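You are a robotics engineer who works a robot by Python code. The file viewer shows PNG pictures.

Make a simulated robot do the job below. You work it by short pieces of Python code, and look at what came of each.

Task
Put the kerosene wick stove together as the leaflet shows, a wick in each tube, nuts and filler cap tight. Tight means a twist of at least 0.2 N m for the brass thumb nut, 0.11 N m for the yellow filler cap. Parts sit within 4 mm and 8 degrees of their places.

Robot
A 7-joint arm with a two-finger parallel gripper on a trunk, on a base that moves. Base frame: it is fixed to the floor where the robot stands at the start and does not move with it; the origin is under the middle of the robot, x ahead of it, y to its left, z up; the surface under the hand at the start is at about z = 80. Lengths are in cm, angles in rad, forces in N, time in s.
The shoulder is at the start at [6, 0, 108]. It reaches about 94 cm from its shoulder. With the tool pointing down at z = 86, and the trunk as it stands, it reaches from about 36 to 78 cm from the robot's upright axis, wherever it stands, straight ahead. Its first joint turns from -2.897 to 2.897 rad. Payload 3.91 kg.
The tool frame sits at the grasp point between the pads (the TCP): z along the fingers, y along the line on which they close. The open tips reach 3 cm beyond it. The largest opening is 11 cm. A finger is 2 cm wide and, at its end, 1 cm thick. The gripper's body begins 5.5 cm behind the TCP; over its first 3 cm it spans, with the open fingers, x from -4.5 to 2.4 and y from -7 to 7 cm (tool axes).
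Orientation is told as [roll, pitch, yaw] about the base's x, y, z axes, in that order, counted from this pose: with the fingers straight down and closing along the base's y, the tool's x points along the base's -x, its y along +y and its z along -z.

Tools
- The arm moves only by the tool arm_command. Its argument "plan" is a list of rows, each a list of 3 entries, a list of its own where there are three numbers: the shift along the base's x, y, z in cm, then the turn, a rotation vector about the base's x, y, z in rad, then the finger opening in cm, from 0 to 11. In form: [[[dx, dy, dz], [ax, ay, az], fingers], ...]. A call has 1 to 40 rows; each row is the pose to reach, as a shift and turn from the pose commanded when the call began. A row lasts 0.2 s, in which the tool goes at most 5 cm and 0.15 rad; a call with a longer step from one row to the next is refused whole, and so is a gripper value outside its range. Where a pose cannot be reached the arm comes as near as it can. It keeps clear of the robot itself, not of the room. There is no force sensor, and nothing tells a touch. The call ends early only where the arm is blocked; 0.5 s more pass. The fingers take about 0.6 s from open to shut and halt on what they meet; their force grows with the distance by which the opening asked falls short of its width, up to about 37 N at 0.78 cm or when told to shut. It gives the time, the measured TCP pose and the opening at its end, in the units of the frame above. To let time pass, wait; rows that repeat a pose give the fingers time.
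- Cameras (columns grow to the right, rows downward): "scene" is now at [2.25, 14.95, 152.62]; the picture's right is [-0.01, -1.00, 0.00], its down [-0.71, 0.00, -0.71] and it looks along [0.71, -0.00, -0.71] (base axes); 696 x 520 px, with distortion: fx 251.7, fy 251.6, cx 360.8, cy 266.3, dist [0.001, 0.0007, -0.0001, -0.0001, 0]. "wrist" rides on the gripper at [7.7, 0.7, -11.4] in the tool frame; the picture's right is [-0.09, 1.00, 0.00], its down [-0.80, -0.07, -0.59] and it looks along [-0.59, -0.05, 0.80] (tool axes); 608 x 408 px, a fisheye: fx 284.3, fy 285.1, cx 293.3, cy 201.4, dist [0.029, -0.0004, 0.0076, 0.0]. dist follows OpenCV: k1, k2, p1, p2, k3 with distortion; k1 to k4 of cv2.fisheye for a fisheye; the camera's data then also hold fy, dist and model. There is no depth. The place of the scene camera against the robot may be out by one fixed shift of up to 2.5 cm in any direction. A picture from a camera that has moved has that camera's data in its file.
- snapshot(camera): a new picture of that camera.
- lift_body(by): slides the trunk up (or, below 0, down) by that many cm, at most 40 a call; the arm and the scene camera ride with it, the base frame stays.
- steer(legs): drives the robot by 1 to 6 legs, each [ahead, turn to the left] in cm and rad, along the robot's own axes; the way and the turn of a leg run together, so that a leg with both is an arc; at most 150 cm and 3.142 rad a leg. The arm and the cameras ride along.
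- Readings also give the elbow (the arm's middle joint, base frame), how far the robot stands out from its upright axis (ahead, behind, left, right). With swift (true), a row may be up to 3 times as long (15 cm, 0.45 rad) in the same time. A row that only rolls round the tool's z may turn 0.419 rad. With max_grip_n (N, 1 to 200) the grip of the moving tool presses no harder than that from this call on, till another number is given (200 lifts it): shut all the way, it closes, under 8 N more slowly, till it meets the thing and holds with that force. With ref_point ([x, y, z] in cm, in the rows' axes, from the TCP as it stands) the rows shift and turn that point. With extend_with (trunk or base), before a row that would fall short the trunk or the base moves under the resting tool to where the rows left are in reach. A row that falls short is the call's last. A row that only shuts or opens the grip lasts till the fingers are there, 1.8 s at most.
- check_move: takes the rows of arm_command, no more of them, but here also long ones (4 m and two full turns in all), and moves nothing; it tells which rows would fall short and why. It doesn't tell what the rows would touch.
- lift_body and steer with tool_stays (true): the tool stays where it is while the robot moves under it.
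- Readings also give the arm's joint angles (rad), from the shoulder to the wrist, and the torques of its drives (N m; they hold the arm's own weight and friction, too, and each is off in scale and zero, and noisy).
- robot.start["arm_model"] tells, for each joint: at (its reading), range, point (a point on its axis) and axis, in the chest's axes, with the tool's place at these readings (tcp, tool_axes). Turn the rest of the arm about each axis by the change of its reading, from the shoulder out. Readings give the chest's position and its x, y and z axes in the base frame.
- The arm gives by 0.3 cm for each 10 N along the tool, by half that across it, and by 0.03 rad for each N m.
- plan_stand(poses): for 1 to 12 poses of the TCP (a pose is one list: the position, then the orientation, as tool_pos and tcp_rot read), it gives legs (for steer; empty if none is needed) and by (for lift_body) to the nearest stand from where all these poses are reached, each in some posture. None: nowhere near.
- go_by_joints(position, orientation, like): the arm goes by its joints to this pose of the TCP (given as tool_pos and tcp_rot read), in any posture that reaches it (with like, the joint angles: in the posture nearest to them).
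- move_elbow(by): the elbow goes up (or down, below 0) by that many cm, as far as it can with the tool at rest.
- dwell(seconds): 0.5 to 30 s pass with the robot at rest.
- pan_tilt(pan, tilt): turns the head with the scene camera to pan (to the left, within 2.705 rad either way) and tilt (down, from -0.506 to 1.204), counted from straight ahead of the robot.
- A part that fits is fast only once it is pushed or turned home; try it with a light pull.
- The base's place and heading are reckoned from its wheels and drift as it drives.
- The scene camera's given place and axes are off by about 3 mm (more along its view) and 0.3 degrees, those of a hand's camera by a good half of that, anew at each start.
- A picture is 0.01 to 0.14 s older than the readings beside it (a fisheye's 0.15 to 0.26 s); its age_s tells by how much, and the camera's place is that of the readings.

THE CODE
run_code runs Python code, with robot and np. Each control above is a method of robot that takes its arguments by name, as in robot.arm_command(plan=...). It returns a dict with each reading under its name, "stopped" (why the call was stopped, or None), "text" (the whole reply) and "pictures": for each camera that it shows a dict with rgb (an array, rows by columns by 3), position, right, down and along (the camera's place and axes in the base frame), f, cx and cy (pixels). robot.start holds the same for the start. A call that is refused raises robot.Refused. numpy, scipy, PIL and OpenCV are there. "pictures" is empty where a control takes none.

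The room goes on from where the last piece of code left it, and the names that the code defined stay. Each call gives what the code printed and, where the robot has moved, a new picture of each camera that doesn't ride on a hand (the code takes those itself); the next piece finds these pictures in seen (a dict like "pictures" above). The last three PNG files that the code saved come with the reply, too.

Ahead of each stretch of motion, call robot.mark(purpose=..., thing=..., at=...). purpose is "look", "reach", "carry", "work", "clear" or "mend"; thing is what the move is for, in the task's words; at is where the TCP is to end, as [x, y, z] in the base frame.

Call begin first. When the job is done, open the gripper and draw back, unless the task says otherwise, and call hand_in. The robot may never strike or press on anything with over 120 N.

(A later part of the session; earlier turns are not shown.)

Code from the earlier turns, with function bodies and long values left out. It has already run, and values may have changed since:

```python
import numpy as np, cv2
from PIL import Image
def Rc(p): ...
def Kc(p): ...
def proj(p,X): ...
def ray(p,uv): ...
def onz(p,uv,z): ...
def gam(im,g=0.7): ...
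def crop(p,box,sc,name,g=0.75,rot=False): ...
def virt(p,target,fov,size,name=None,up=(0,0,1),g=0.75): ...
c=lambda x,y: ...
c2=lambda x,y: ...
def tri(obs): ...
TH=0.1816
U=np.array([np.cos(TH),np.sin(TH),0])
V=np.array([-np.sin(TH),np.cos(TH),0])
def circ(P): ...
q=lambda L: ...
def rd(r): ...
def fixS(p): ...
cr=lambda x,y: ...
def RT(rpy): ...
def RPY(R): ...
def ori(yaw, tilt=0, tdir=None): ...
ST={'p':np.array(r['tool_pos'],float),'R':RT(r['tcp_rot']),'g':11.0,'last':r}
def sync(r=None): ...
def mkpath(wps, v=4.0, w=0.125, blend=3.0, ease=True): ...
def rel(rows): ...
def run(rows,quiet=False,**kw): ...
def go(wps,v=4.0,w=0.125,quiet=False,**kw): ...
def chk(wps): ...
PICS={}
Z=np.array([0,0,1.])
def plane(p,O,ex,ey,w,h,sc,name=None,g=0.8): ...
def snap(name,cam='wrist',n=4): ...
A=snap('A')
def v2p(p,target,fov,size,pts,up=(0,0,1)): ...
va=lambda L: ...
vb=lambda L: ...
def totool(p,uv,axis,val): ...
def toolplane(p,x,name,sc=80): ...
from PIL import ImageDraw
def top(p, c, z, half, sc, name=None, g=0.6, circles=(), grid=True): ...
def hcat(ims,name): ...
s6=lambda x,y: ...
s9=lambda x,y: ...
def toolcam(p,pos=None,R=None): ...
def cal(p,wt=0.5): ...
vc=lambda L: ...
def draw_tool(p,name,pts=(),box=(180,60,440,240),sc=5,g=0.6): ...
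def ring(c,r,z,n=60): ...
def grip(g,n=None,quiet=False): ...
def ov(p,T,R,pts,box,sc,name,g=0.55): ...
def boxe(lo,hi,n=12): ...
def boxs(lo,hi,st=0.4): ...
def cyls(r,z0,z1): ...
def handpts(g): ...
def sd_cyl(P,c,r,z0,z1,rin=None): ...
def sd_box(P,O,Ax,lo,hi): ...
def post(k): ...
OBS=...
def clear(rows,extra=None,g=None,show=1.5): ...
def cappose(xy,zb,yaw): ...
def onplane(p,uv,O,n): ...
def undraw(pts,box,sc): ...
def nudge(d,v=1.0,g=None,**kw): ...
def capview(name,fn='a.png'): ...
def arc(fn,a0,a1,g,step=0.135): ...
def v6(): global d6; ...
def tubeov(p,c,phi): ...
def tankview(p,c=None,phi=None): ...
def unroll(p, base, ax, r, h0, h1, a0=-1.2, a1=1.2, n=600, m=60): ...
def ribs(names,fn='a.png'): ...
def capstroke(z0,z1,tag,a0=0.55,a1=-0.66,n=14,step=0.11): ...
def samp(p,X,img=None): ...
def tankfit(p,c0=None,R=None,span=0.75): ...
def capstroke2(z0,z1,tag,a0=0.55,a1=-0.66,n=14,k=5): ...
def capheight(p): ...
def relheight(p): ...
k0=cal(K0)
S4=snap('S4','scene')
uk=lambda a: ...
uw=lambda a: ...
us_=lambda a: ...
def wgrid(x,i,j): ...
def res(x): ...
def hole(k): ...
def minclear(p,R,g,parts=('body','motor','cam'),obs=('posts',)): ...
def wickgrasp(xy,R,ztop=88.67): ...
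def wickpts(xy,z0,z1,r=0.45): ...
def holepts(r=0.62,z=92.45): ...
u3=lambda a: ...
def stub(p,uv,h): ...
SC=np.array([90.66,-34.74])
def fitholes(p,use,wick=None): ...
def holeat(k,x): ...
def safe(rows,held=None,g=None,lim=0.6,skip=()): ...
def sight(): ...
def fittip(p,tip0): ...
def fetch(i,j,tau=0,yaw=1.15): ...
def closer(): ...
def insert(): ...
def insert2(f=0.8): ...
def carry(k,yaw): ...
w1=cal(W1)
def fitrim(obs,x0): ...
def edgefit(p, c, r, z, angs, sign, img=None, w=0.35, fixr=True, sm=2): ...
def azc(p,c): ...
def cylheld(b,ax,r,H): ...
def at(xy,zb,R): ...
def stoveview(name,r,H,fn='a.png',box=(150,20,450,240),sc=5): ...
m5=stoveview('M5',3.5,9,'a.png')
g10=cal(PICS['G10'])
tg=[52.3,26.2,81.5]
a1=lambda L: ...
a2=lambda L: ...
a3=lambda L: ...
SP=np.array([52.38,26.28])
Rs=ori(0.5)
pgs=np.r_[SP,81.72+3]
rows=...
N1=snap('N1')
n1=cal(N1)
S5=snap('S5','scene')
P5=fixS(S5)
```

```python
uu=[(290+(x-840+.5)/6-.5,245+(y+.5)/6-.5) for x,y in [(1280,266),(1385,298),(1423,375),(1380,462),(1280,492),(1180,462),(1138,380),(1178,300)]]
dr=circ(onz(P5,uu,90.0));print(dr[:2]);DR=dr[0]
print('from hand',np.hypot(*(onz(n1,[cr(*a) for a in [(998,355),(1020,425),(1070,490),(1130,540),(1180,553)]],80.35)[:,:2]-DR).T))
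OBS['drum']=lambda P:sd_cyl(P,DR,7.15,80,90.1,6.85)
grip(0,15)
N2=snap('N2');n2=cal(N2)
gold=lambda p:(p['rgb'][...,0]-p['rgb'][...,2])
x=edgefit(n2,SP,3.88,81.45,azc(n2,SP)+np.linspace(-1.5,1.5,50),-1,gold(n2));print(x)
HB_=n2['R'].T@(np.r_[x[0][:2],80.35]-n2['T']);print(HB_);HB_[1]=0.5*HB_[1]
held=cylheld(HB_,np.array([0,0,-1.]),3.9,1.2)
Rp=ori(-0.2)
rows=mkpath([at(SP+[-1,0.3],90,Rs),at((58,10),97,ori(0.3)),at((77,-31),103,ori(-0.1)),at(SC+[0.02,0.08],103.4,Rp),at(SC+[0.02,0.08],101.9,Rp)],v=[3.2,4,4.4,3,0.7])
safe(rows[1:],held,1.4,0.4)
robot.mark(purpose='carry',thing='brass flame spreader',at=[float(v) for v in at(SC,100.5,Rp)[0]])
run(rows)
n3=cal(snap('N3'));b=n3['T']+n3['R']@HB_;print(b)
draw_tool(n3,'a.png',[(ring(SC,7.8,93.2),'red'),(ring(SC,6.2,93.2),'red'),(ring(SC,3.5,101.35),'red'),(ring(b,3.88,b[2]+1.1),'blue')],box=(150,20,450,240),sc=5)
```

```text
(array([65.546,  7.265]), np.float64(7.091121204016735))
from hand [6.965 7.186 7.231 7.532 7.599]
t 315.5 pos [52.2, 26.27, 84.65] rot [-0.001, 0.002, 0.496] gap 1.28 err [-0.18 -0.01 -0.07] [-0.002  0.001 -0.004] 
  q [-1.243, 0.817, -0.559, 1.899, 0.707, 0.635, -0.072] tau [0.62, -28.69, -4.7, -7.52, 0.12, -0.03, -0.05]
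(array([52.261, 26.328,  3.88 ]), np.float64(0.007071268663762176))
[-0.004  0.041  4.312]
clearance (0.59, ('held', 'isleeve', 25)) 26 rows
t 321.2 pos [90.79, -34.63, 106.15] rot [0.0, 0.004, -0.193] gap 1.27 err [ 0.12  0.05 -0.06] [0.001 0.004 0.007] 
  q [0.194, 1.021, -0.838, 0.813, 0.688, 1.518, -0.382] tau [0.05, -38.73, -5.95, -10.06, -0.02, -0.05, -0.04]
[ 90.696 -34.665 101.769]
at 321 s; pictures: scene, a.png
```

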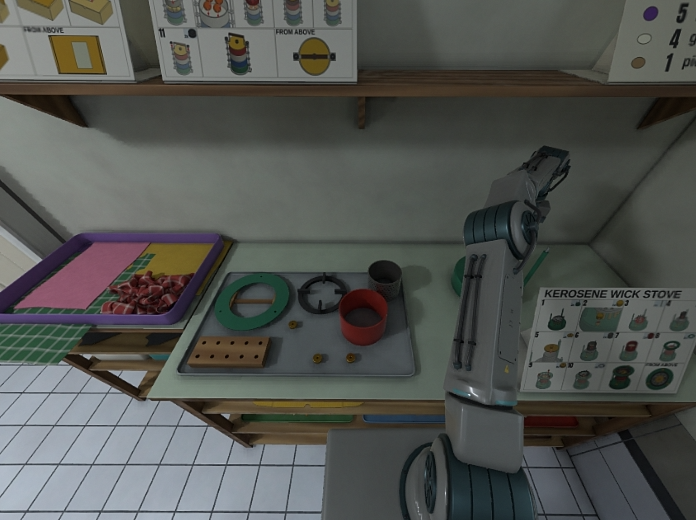

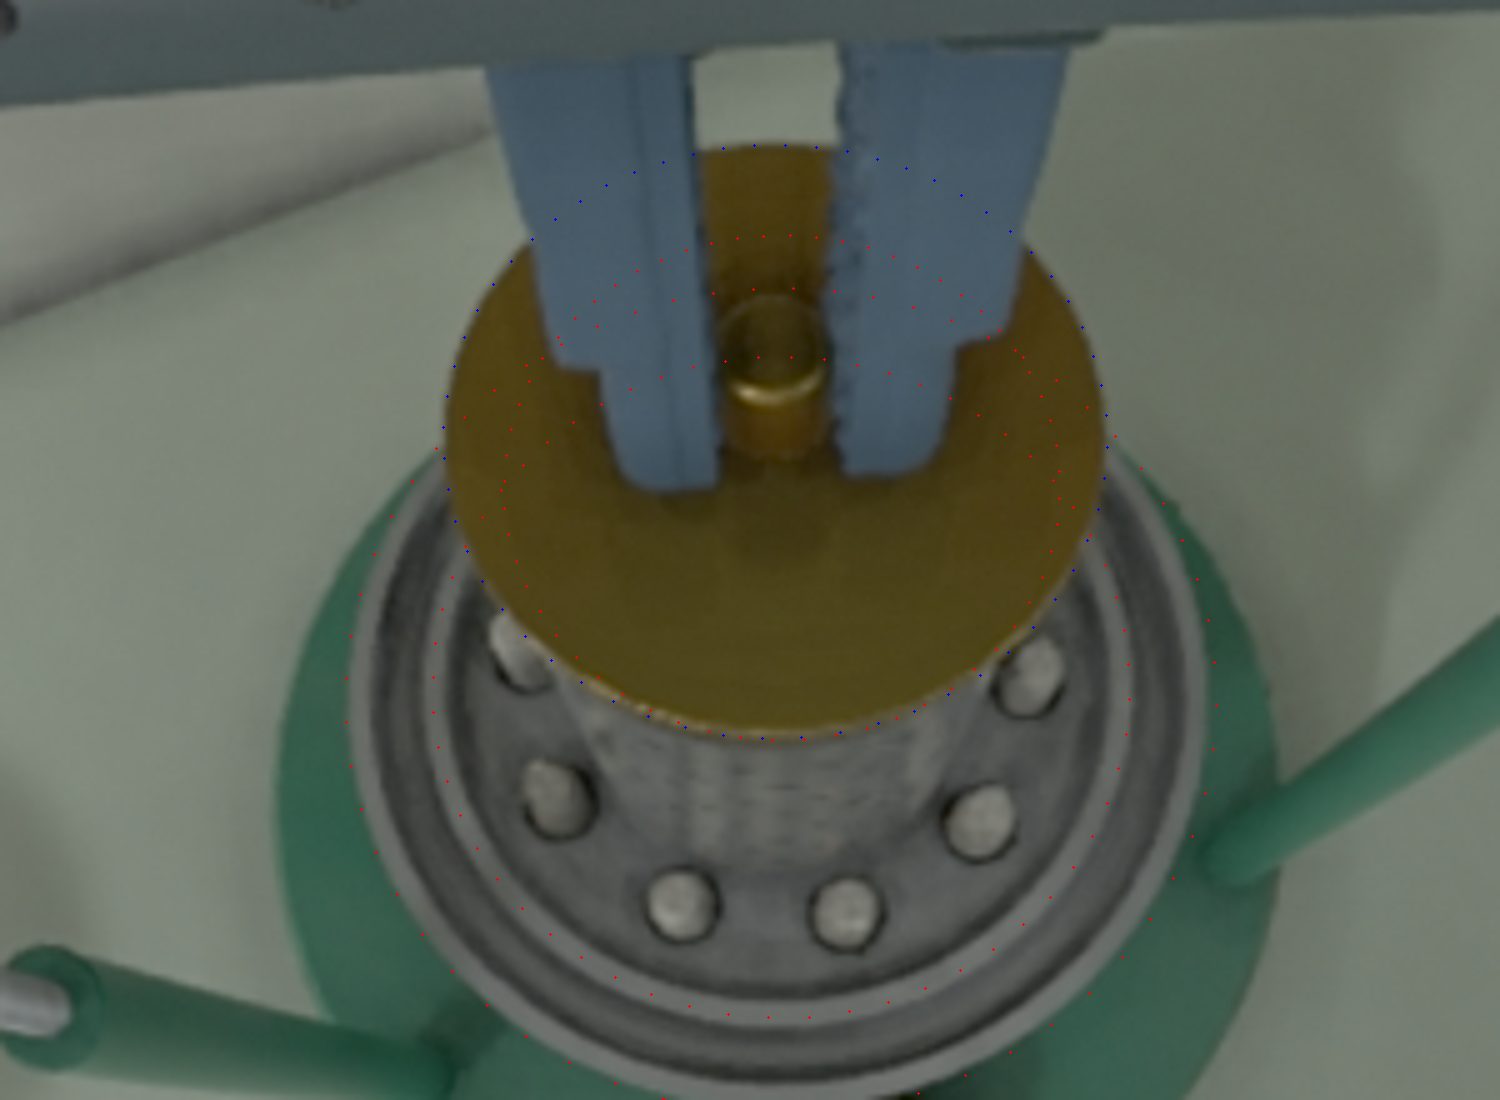

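```python
go([at(SC+[0.0,0.08],100.5,Rp)],v=0.45)
n4=cal(snap('N4'));b=n4['T']+n4['R']@HB_;print(b)
draw_tool(n4,'a.png',[(ring(SC,7.8,93.2),'red'),(ring(SC,6.2,93.2),'red'),(ring(SC,3.5,101.35),'red'),(ring(b,3.88,b[2]+1.1),'blue')],box=(150,20,450,240),sc=4)
```

```text
t 322.5 pos [90.79, -34.73, 104.8] rot [0.0, 0.001, -0.203] gap 1.27 err [ 0.14 -0.05 -0.01] [ 0.     0.001 -0.003] 
  q [0.187, 1.028, -0.834, 0.845, 0.689, 1.487, -0.384] tau [0.63, -34.81, -4.96, -9.47, 0.06, -0.06, 0.01]
[ 90.764 -34.685 100.523]
at 323 s; pictures: scene, a.png
```

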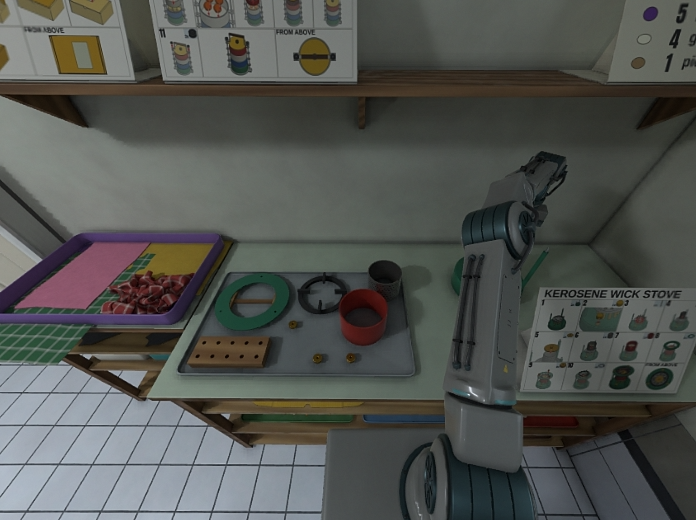

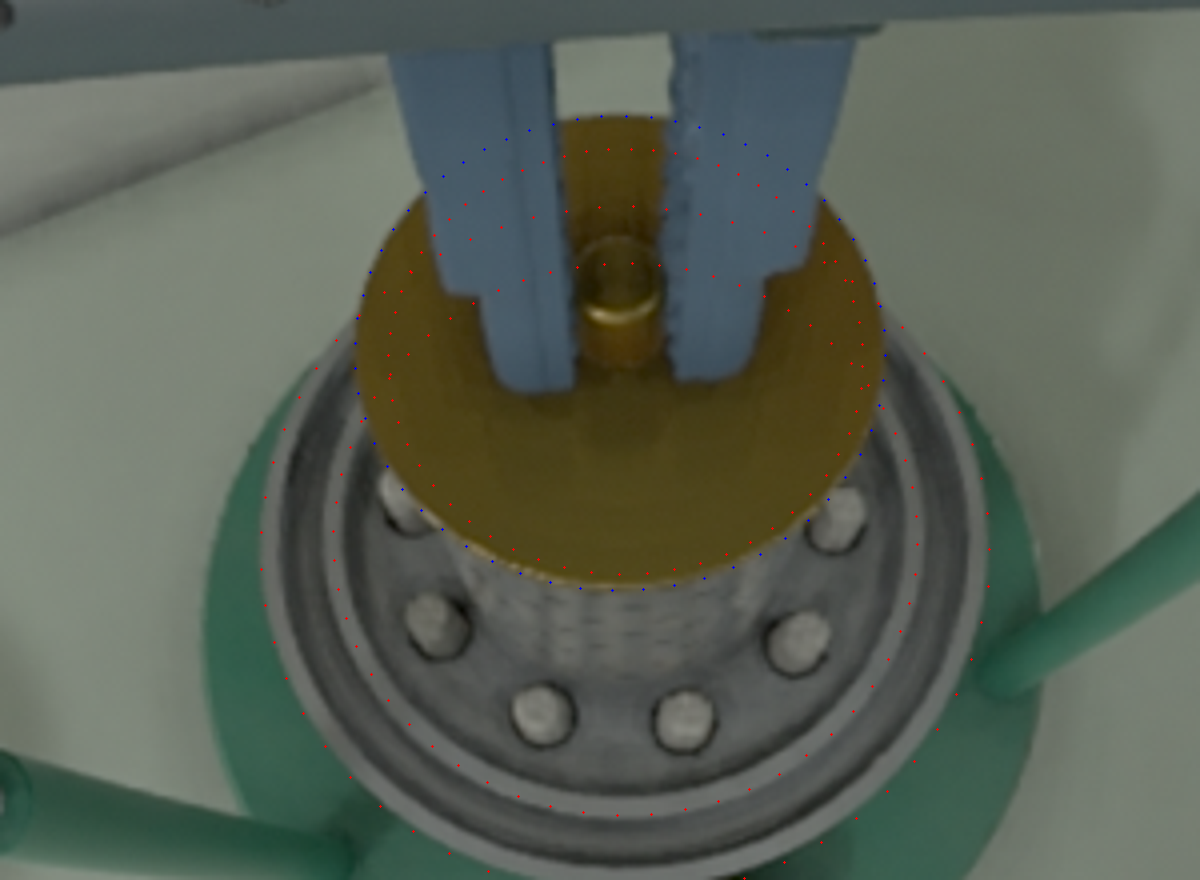

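```python
robot.mark(purpose='clear',thing='brass flame spreader',at=[90.7,-34.7,109])
grip(2.2)
n5=cal(snap('N5'));print('spreader',edgefit(n5,SC,3.88,101.6,azc(n5,SC)+np.linspace(-1.5,1.5,50),-1,gold(n5)),'ridge',edgefit(n5,SC,7.3,93.15,azc(n5,SC)+np.linspace(-1.3,1.3,50),1,fixr=False,w=0.3))
OBS['spreader']=lambda P:np.minimum(sd_cyl(P,SC,3.9,101.3,101.7),sd_cyl(P,SC,0.7,101.3,102.95))
OS=np.array([81.65,2.5]);YW=TH-np.pi/2;Ro=ori(YW)
pgo=np.r_[OS-5.52*U[:2],90.05-2.2+3]
rows=mkpath([(np.r_[ST['p'][:2],109.5],ST['R'],2.2),([80,-24,110.5],ori(-0.6),2.4),(pgo+[0,-2,10],ori(YW+0.1),2.6),(pgo+[0,0,5],Ro,2.6)],v=[2.2,3.8,4.2,2.5])
safe(rows,lim=0.15)
robot.mark(purpose='reach',thing='outer perforated sleeve',at=[float(x) for x in pgo])
run(rows)
o1=cal(snap('O1'))
draw_tool(o1,'a.png',[(ring(OS,5.7,90.05),'red'),(ring(OS,5.4,90.05),'red'),(ring(OS,5.7,80.35),'red'),(ring(DR,7.1,90.0),'blue'),(ring(DR,6.8,90.0),'blue')],box=(30,0,560,240),sc=3)
```

```text
t 323.1 pos [90.62, -34.85, 104.75] rot [0.0, 0.001, -0.203] gap 2.18 err [-0.03 -0.17 -0.06] [ 0.     0.001 -0.003] 
  q [0.185, 1.026, -0.834, 0.846, 0.689, 1.485, -0.384] tau [0.19, -36.99, -5.8, -9.04, 0.09, -0.04, -0.09]
spreader (array([ 90.608, -34.714,   3.88 ]), np.float64(0.010458461690791454)) ridge (array([ 90.694, -34.798,   7.407]), np.float64(0.010982087539686436))
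clearance (0.34, ('finger', 'spreader', 0)) 16 rows
t 326.7 pos [76.26, 1.4, 95.82] rot [-0.003, 0.0, -1.389] gap 2.58 err [ 0.04 -0.1  -0.03] [-0.001  0.003  0.   ] 
  q [-0.86, 0.935, -1.136, 1.73, 0.939, 1.131, 1.002] tau [0.56, -28.99, -9.26, -7.56, 0.1, -0.08, -0.08]
at 327 s; pictures: scene, a.png
```

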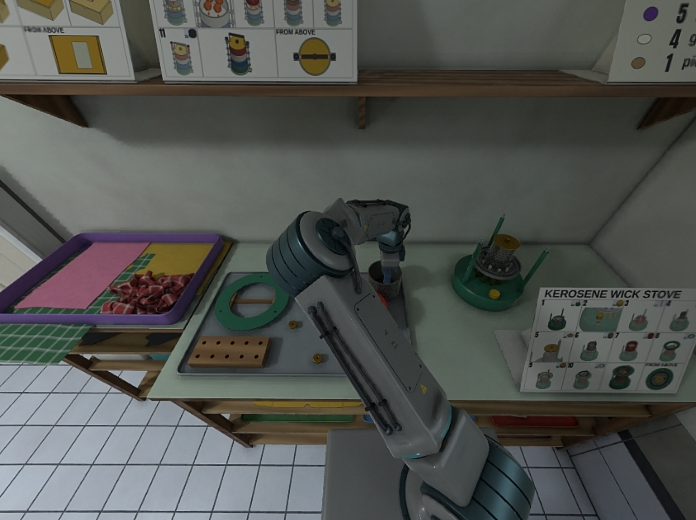

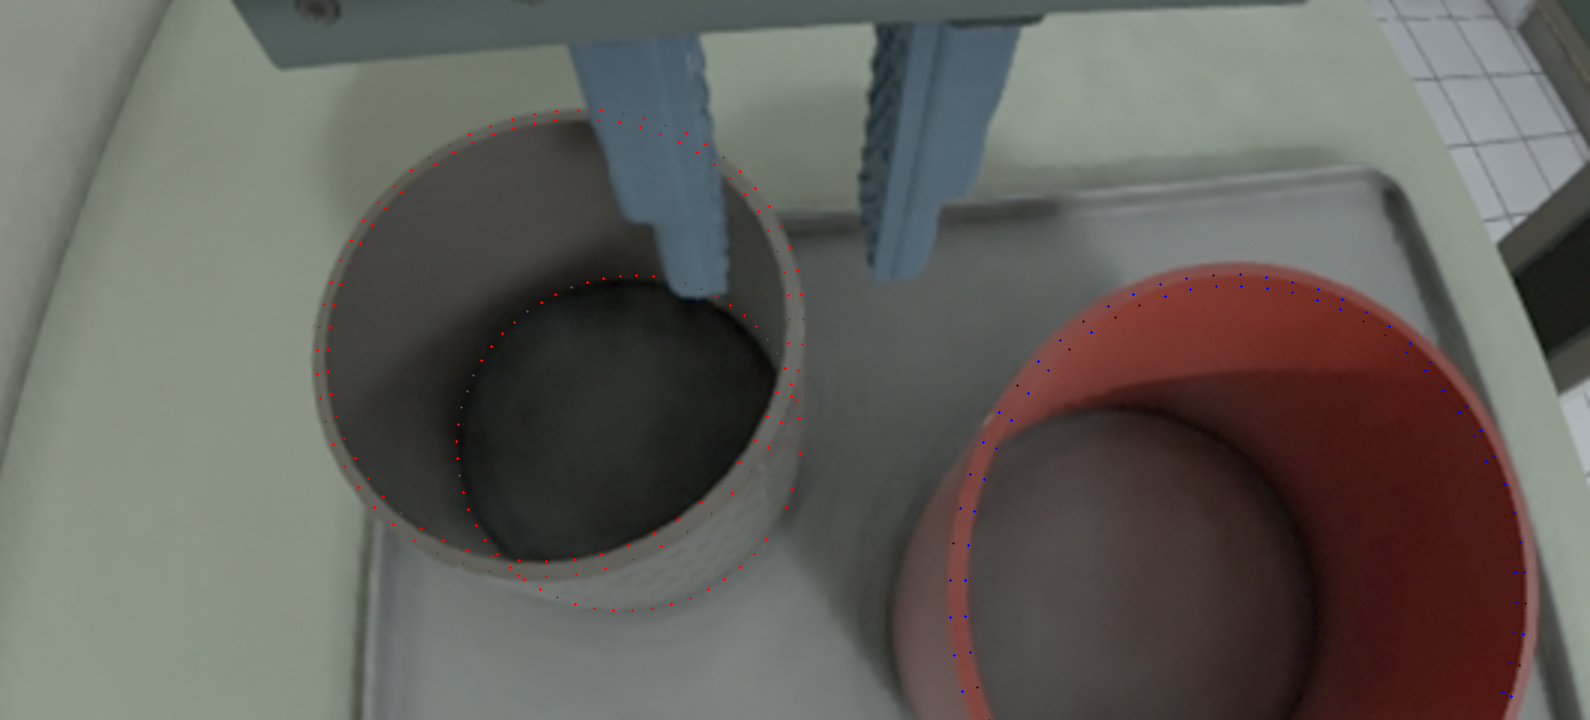

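```python
a_all=np.linspace(0,2*np.pi,90,endpoint=False)
def visible(p,c,r,z,a):
    X=np.c_[c[0]+r*np.cos(a),c[1]+r*np.sin(a),np.full(len(a),z)];uv=proj(p,X)
    img=p['rgb'];m=cv2.dilate(((img[...,2]-img[...,0])>0.15*img[...,2]+4).astype(np.uint8),np.ones((13,13)))
    ok=(uv[:,0]>8)&(uv[:,0]<600)&(uv[:,1]>8)&(uv[:,1]<222)
    ok[ok]=m[uv[ok,1].astype(int),uv[ok,0].astype(int)]==0;return a[ok]
for z in (89.9,90.05,90.2):
    print(z,'sleeve inner',edgefit(o1,OS,5.5,z,visible(o1,OS,5.5,z,a_all),1,fixr=False,w=0.25),'A',edgefit(cal(A),OS,5.5,z,visible(cal(A),OS,5.5,z,a_all),1,fixr=False,w=0.25)[0])
red=lambda p:(p['rgb'][...,0]-p['rgb'][...,1])
for z in (89.9,90.05,90.2):
    av=visible(o1,DR,7.0,z,a_all)
    print(z,'drum inner',edgefit(o1,DR,6.9,z,av,1,o1['rgb'][...,1],fixr=False,w=0.3),'outer',edgefit(o1,DR,7.2,z,av[np.cos(av-azc(o1,DR))<0.2],-1,red(o1),fixr=False,w=0.4))
```

```text
89.9 sleeve inner (array([81.763,  2.499,  5.445]), np.float64(0.009730135643096105)) A [81.717  2.687  5.513]
90.05 sleeve inner (array([81.724,  2.517,  5.425]), np.float64(0.017929695085046937)) A [81.693  2.598  5.548]
90.2 sleeve inner (array([81.797,  2.48 ,  5.501]), np.float64(0.03052661584511629)) A [81.695  2.421  5.56 ]
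89.9 drum inner (array([65.361,  7.157,  6.979]), np.float64(0.040732857345728846)) outer (array([65.413,  7.215,  7.418]), np.float64(0.011852672855829471))
90.05 drum inner (array([65.393,  7.192,  6.985]), np.float64(0.01583966377410917)) outer (array([65.368,  7.196,  7.338]), np.float64(0.007174995053310429))
90.2 drum inner (array([65.455,  7.192,  6.913]), np.float64(0.019198616149804337)) outer (array([65.41 ,  7.19 ,  7.251]), np.float64(0.010021823318395295))
at 327 s; pictures: none, as the robot has not moved
```

```python
OS=np.array([81.72,2.52]);DR=np.array([65.39,7.19])
OBS['drum']=lambda P:sd_cyl(P,DR,7.3,80,90.15,7.0)
pgo=np.r_[OS-5.6*U[:2]+[-0.02,0.05],90.1-2.2+3]
go([(pgo,Ro,1.8)],v=2.0,quiet=True)
grip(0,28)
o2=cal(snap('O2'))
x=edgefit(o2,OS,5.5,90.1,visible(o2,OS,5.5,90.1,a_all),1,w=0.25);print(x)
HB_=o2['R'].T@(np.r_[x[0][:2],80.35]-o2['T']);print(HB_)
del OBS['osleeve']
held=cylheld(HB_,np.array([0,0,-1.]),5.8,9.75)
rows=mkpath([at(OS+[0,-0.2],85.5,Ro),at((82,-8),96,Ro),at((85,-18),106.3,Ro),at(SC+[-1,2],106.6,Ro),at(SC,105.2,Ro),at(SC,103.8,Ro)],v=[2.2,4,4,3.5,1.5,0.7])
held_ring=held
safe(rows[1:],held,0.4,0.4)
print(robot.check_move(plan=rel(rows))['text'])
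```

```text
t 328.6 pos [76.17, 1.48, 90.95] rot [-0.003, 0.0, -1.389] gap 0.36 err [-0.02 -0.08  0.05] [-0.001  0.003  0.   ] 
  q [-0.829, 1.0, -1.068, 1.751, 1.014, 1.054, 0.96] tau [0.35, -29.9, -8.79, -6.66, 0.22, -0.03, -0.05]
(array([81.874,  2.577,  5.5  ]), np.float64(0.0512639710799867))
[-0.018  5.86  10.535]
clearance (1.3, ('held', 'posts', 9)) 19 rows
every row is in reach
at 329 s; pictures: scene
```

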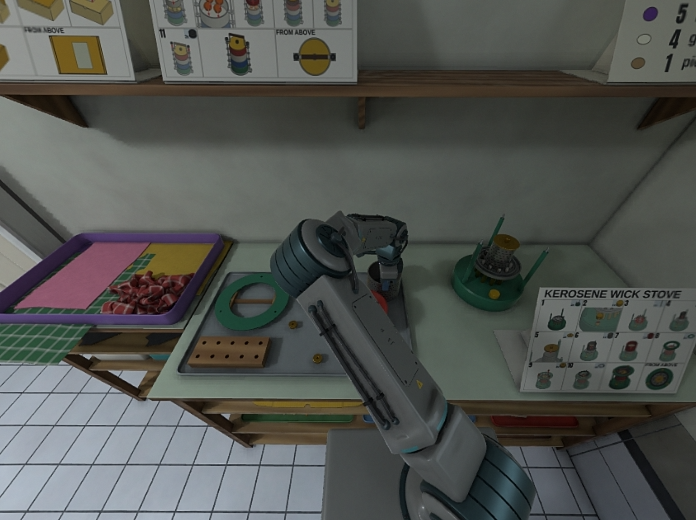

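```python
HB_=np.array([-0.02,5.62,10.55])
robot.mark(purpose='carry',thing='outer perforated sleeve',at=[float(v) for v in at(SC,92.35,Ro)[0]])
go([at(OS+[0,-0.1],84.5,Ro),at((82,-4),91,Ro)],v=[2.2,3.5])
o3=cal(snap('O3'))
def heldov(p,ro,ri,H,fn,extra=(),box=(200,0,560,240),sc=4):
    b=p['T']+p['R']@HB_
    draw_tool(p,fn,[(ring(b,ro,b[2]+H),'blue'),(ring(b,ri,b[2]+H),'blue'),(ring(b,ro,b[2]),'cyan'),(ring(b,ri,b[2]),'cyan')]+list(extra),box=box,sc=sc)
heldov(o2,5.8,5.5,9.75,'a.png');heldov(o3,5.8,5.5,9.75,'b.png')
```

```text
t 330.5 pos [76.31, -5.25, 101.61] rot [0.002, -0.001, -1.39] gap 0.36 err [-0.16 -0.25  0.06] [-0.001 -0.002 -0.001] 
  q [-0.799, 0.836, -1.222, 1.744, 0.846, 1.197, 0.911] tau [0.05, -27.04, -9.64, -9.07, 0.18, -0.04, -0.09]
at 330 s; pictures: scene, a.png, b.png
```

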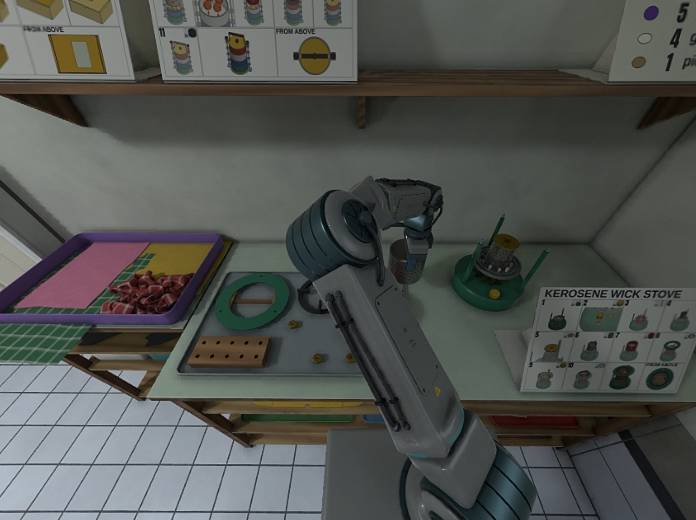

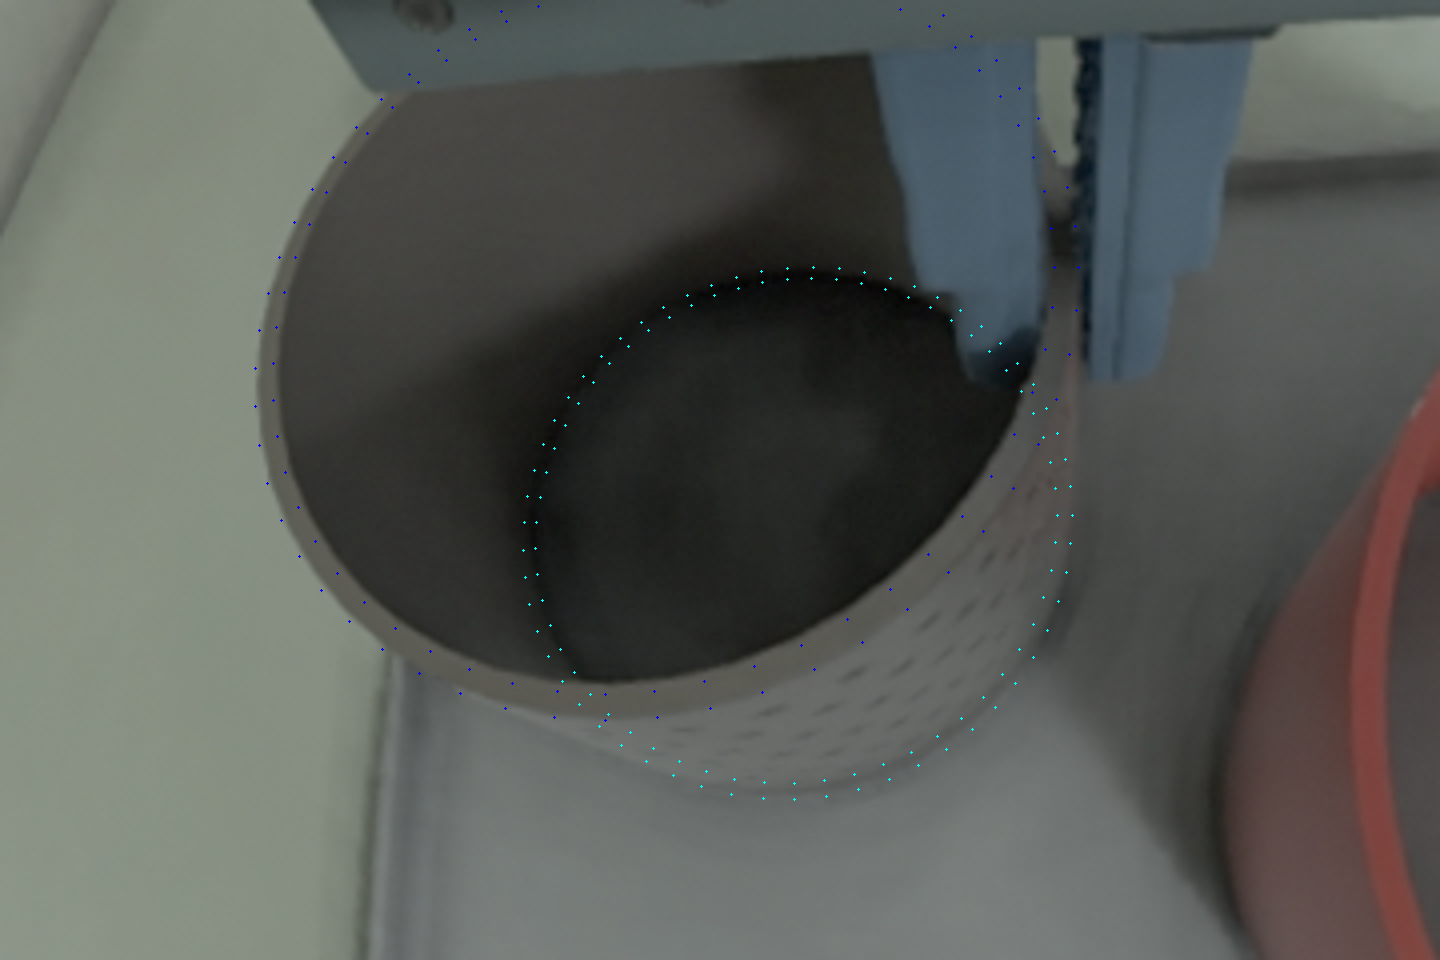

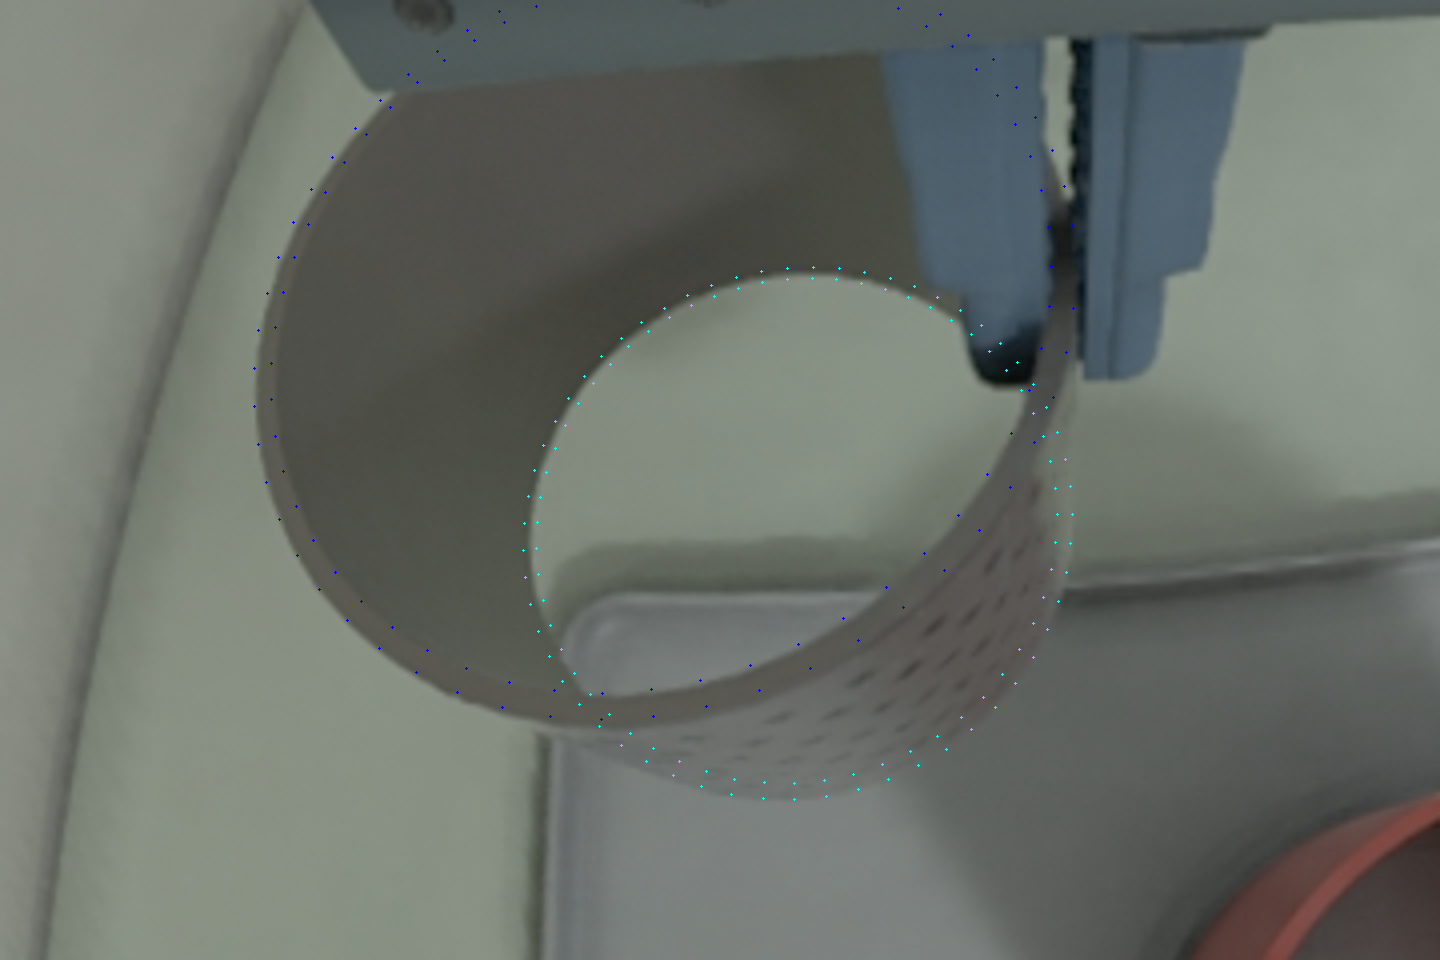

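```python
b=o3['T']+o3['R']@HB_
av=azc(o3,b)+np.pi+np.linspace(-1.9,0.3,40) if False else a_all
Xb=np.c_[b[0]+5.6*np.cos(a_all),b[1]+5.6*np.sin(a_all),np.full(90,b[2])];uv=proj(o3,Xb)
sel=a_all[(uv[:,1]>95)&(uv[:,0]>330)]
x=edgefit(o3,b[:2],5.6,b[2],sel,-1,fixr=False,w=0.35);print(x,b,len(sel))
xt=edgefit(o3,b[:2],5.8,b[2]+9.75,a_all[(proj(o3,Xb+[0,0,9.75])[:,0]>450)&(proj(o3,Xb+[0,0,9.75])[:,1]<205)],1,w=0.3);print(xt)
HB_=HB_+np.array([0.04,0,0])
held=cylheld(HB_,np.array([0,0,-1.]),5.8,9.75)
OBS['isleeve']=lambda P:sd_cyl(P,SC,3.5,92.3,101.4)
TG=SC+[0.0,0.06]
rows=mkpath([at((84,-16),106.8,Ro),at(SC+[-1,2.5],107,Ro),at(TG,105,Ro),at(TG,99,Ro),at(TG,95,Ro)],v=[4,3.6,1.8,1.8,1.1])
safe(rows,held,0.4,0.4);run(rows)
o4=cal(snap('O4'))
stv=lambda:[(ring(SC,7.8,93.2),'red'),(ring(SC,6.2,93.2),'red'),(ring(SC,3.88,101.6),'red')]
heldov(o4,5.8,5.5,9.75,'a.png',stv());print(o4['T']+o4['R']@HB_)
```

```text
(array([81.929, -4.234,  5.541]), np.float64(0.01171137929388788)) [81.844 -4.206 91.046] 34
(array([81.75 , -4.132,  5.8  ]), np.float64(0.008289586449159891))
clearance (0.99, ('finger', 'spreader', 20)) 21 rows
t 334.9 pos [85.24, -35.79, 105.57] rot [0.002, -0.001, -1.389] gap 0.35 err [ 0.1  -0.08  0.02] [-0.001 -0.002  0.   ] 
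  q [0.019, 0.977, -1.103, 1.164, 0.845, 1.447, 0.585] tau [0.77, -35.38, -8.95, -8.93, 0.11, -0.11, -0.02]
[ 90.791 -34.732  95.037]
at 335 s; pictures: scene, a.png
```

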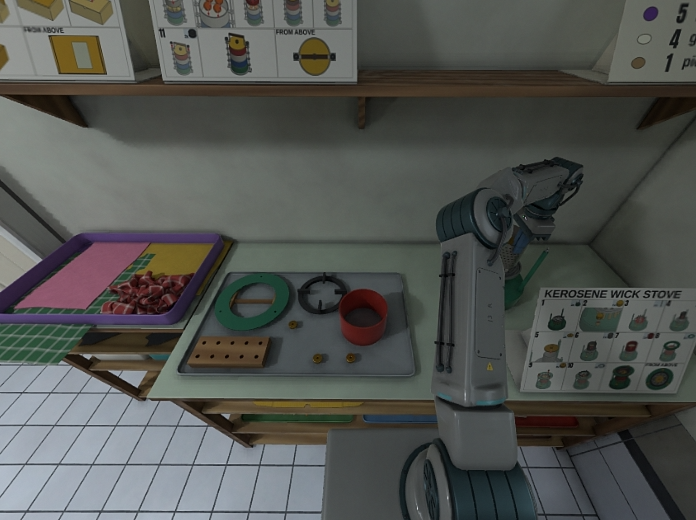

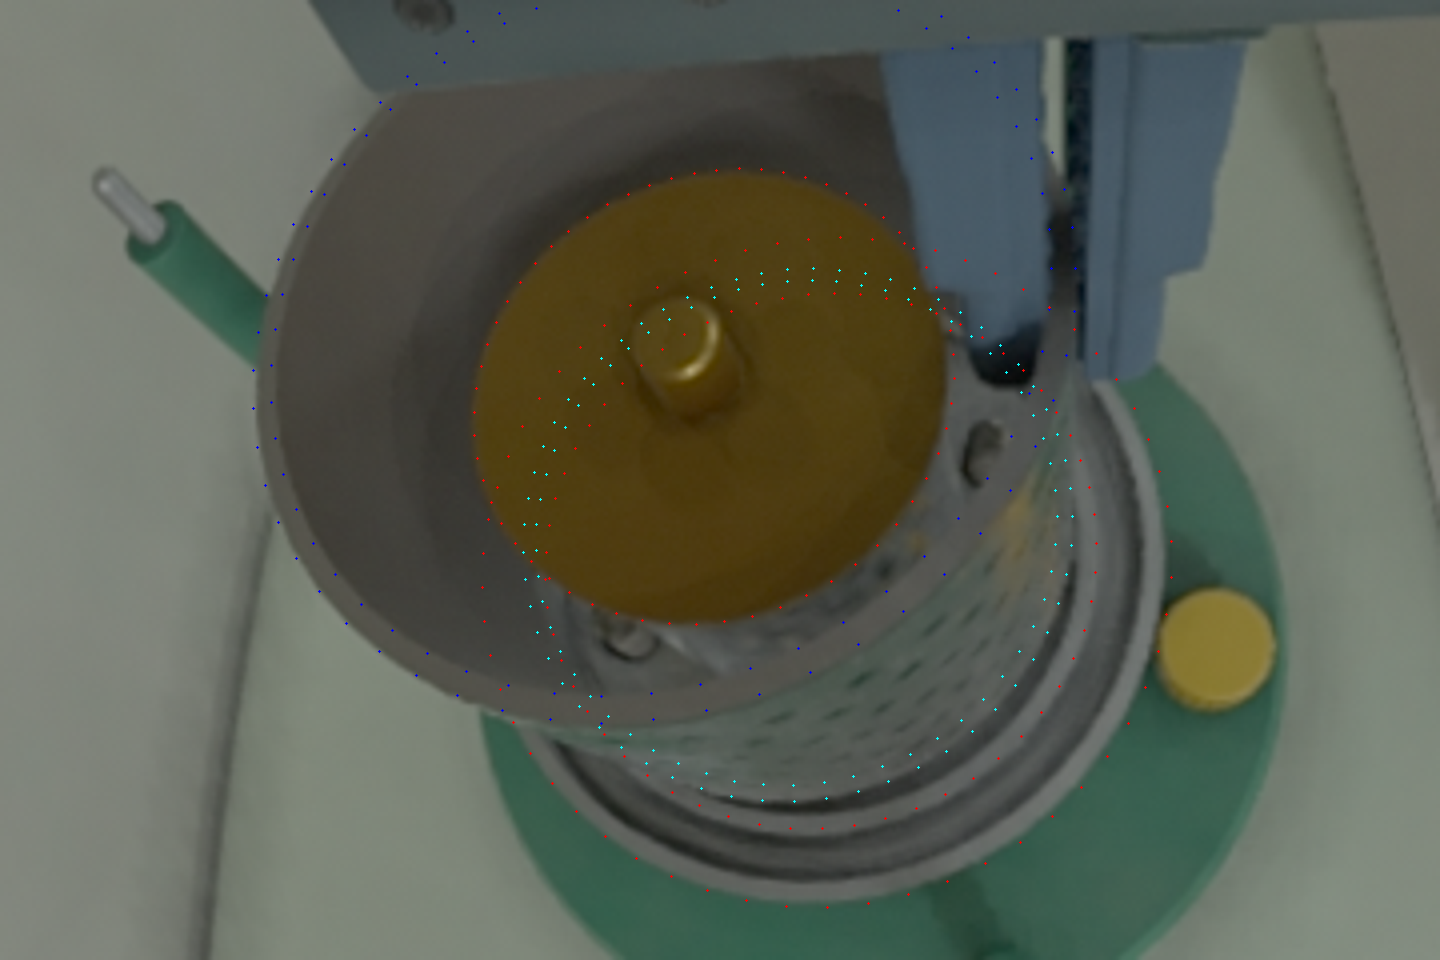

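```python
go([at(TG,93.4,Ro),at(TG,92.36,Ro)],v=[0.7,0.45])
o5=cal(snap('O5'))
heldov(o5,5.8,5.5,9.75,'a.png',stv());print(o5['T']+o5['R']@HB_)
```

```text
t 336.6 pos [85.25, -35.9, 103.0] rot [0.004, -0.001, -1.39] gap 0.35 err [ 0.11 -0.19  0.09] [-0.    -0.004 -0.001] 
  q [0.014, 0.997, -1.084, 1.208, 0.857, 1.393, 0.569] tau [0.29, -35.08, -8.57, -8.99, 0.13, -0.03, -0.06]
[ 90.718 -34.783  92.486]
at 337 s; pictures: scene, a.png
```

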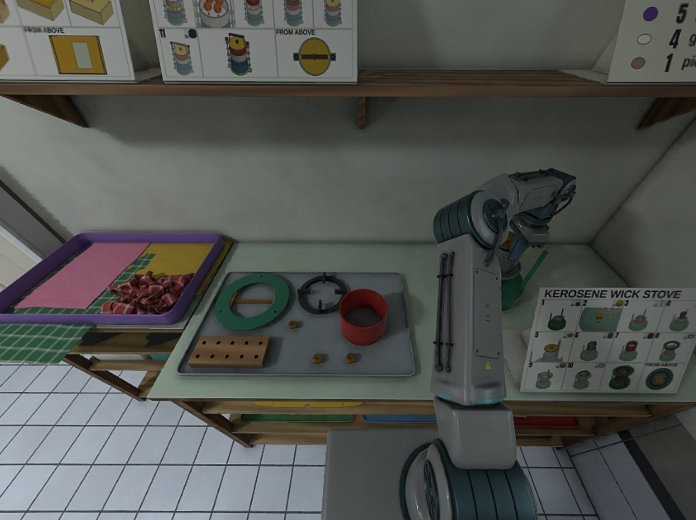

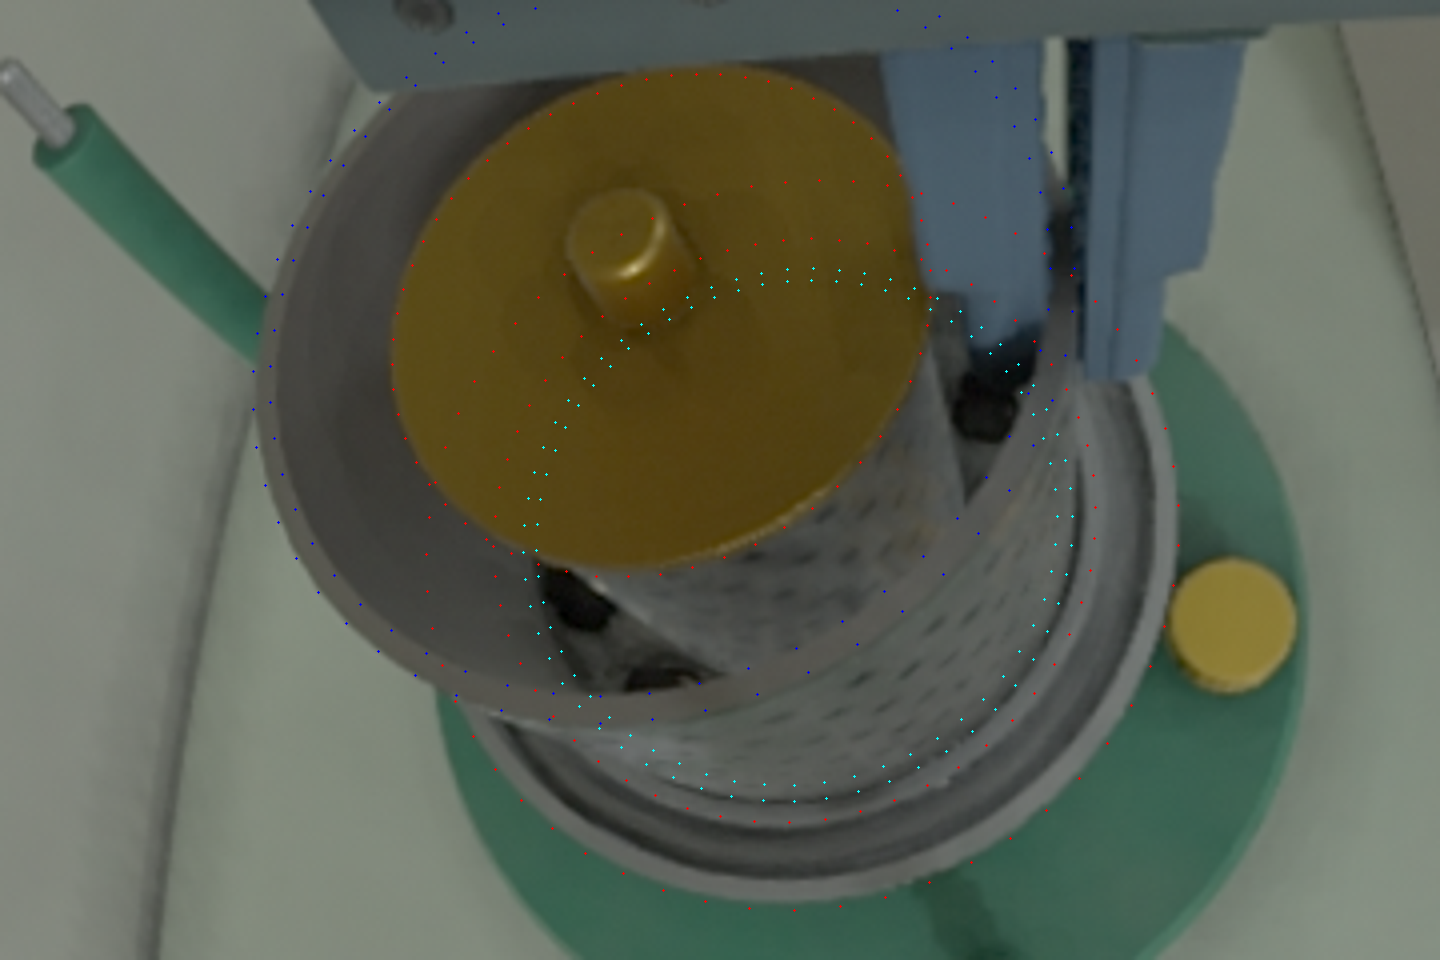

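```python
import inspect
print(ST['p'],ST['g'],RPY(ST['R']) if callable(RPY) else None)
print(ST['last']['text'])
```

```text
[ 85.136 -35.715 102.91 ] 0.0 [ 0.     0.    -1.389]
clock: 336.6
tool_pos: [85.25, -35.9, 103.0]
tcp_rot: [0.004, -0.001, -1.39]
finger_gap: 0.35
joint angles: [0.014, 0.997, -1.084, 1.208, 0.857, 1.393, 0.569]
joint torques: [0.29, -35.08, -8.57, -8.99, 0.13, -0.03, -0.06]
elbow: [59.09, -12.01, 127.06]
joints allow a turn about the tool's z of: [2.443, -4.363]
trunk travel left (down, up): [-52.5, 8.5]
robot x, y, heading: [19.99, -16.07, 0.189]
stands out: [65.5, 25.6, 25.8, 37.2]
chest position: [20.42, -15.77, 108.05]
chest axes: [[0.9821, 0.1883, 0.0], [-0.1883, 0.9821, -0.0001], [0.0, 0.0001, 1.0]]
head pan, tilt: [-0.007, 0.785]
at 337 s; pictures: none, as the robot has not moved
```

```python
p=cal(snap('o5'));
from PIL import Image
Image.fromarray(np.clip(p['rgb'],0,255).astype('uint8')).resize((1216,816),Image.LANCZOS).save('a.png')
stv()
```

```text
at 337 s; pictures: a.png
```

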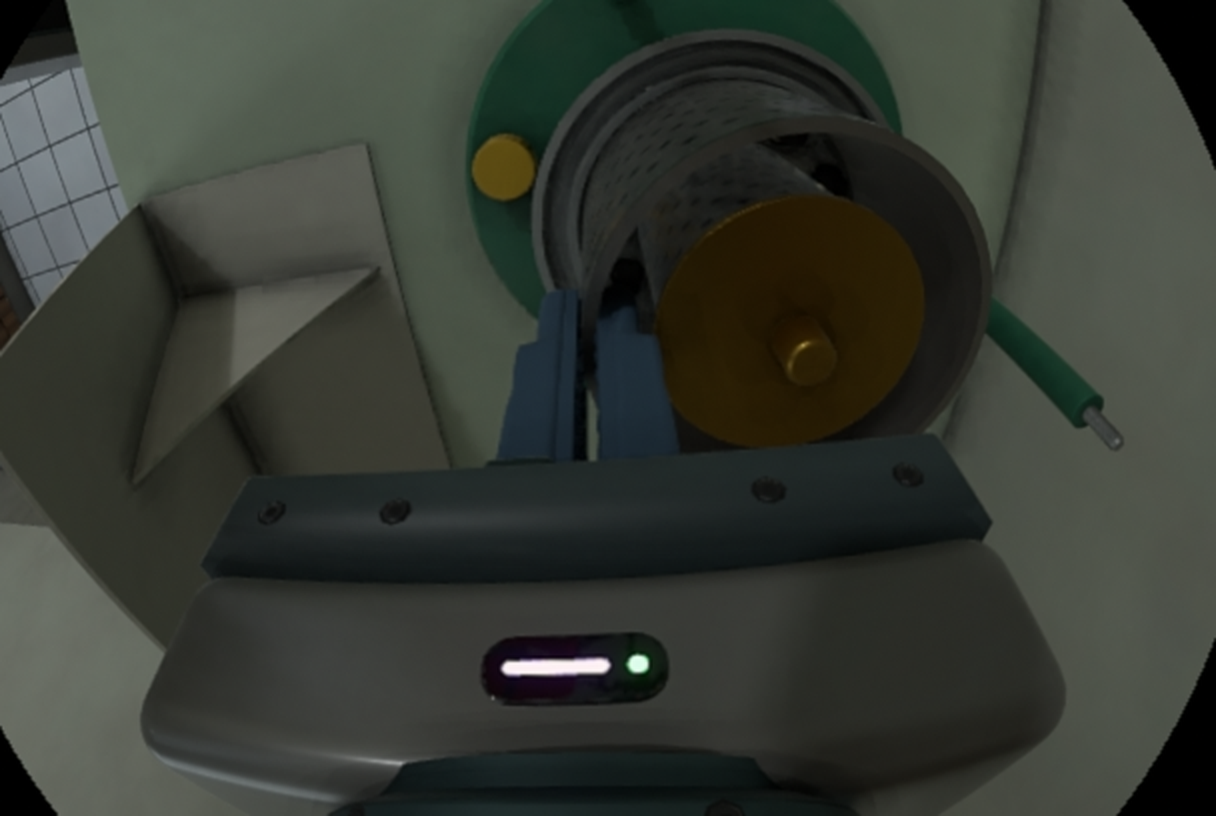

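```python
p0=ST['p'].copy()
robot.mark(purpose='clear',thing='outer perforated sleeve',at=[float(p0[0]),float(p0[1]),110.0])
rows=[(p0+[0,0,-0.08],Ro,0.0),(p0+[0,0,-0.08],Ro,0.85)]
run(rows)
p=cal(snap('o6'));crop(p,(180,0,580,260),3,'a.png',0.6)
```

```text
t 337.2 pos [85.16, -35.68, 102.74] rot [0.002, -0.001, -1.39] gap 0.89 err [ 0.02  0.03 -0.09] [-0.001 -0.002 -0.001] 
  q [0.014, 0.998, -1.082, 1.208, 0.857, 1.391, 0.569] tau [0.3, -34.66, -8.79, -7.98, 0.08, -0.09, -0.07]
at 337 s; pictures: scene, a.png
```

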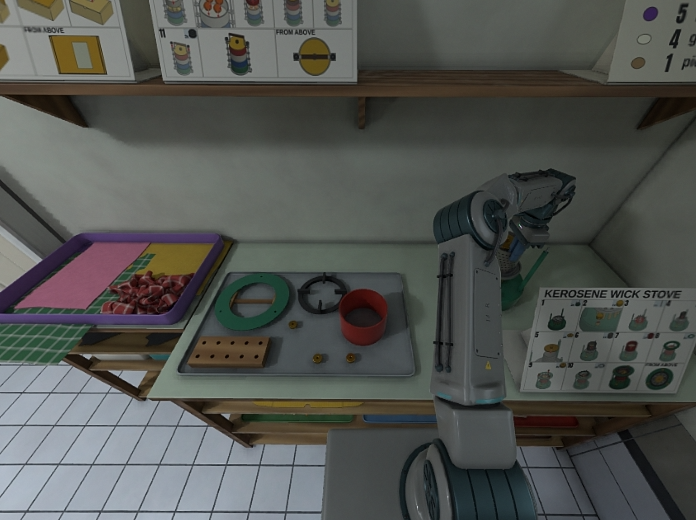

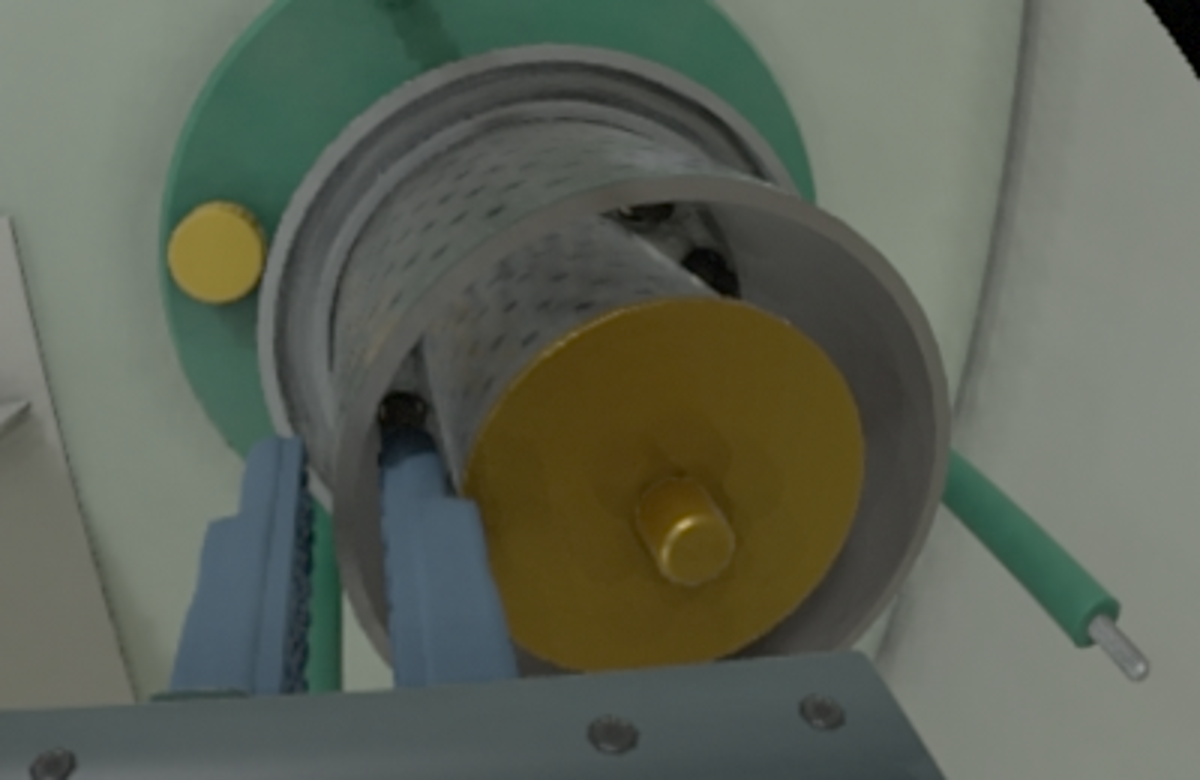

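```python
S=fixS(snap('S5','scene',6))
def ov(p,name,pts,box,sc=5,g=0.7,rot=False):
    im=Image.fromarray(gam(p['rgb'],g)).crop(box);im=im.resize((im.width*sc,im.height*sc),Image.BICUBIC);D=ImageDraw.Draw(im)
    for P_,col in pts:
        uv=(proj(p,np.array(P_,float).reshape(-1,3))-box[:2]+.5)*sc-.5
        for u,v in uv: D.ellipse([u-1,v-1,u+1,v+1],fill=col)
    if rot: im=im.rotate(180)
    im.save(name)
ov(S,'a.png',[(ring(DR,7.3,90.1),'cyan'),(ring(DR,7.3,80.35),'blue'),(ring((67.5,46.5),12,82.5),'yellow'),(ring((74,23.5),8,82),'yellow')],(180,255,430,390),5)
OBS['osleeve']=lambda P: np.maximum(np.abs(np.hypot(P[...,0]-SC[0],P[...,1]-SC[1])-5.65)-0.15,np.maximum(P[...,2]-102.1,92.35-P[...,2]))
print(list(OBS))
```

```text
['burner', 'tubes', 'tank', 'posts', 'sheet', 'wedge', 'shelf', 'wall', 'table', 'drum', 'wicks', 'isleeve', 'block', 'spreader', 'osleeve']
at 337 s; pictures: a.png
```

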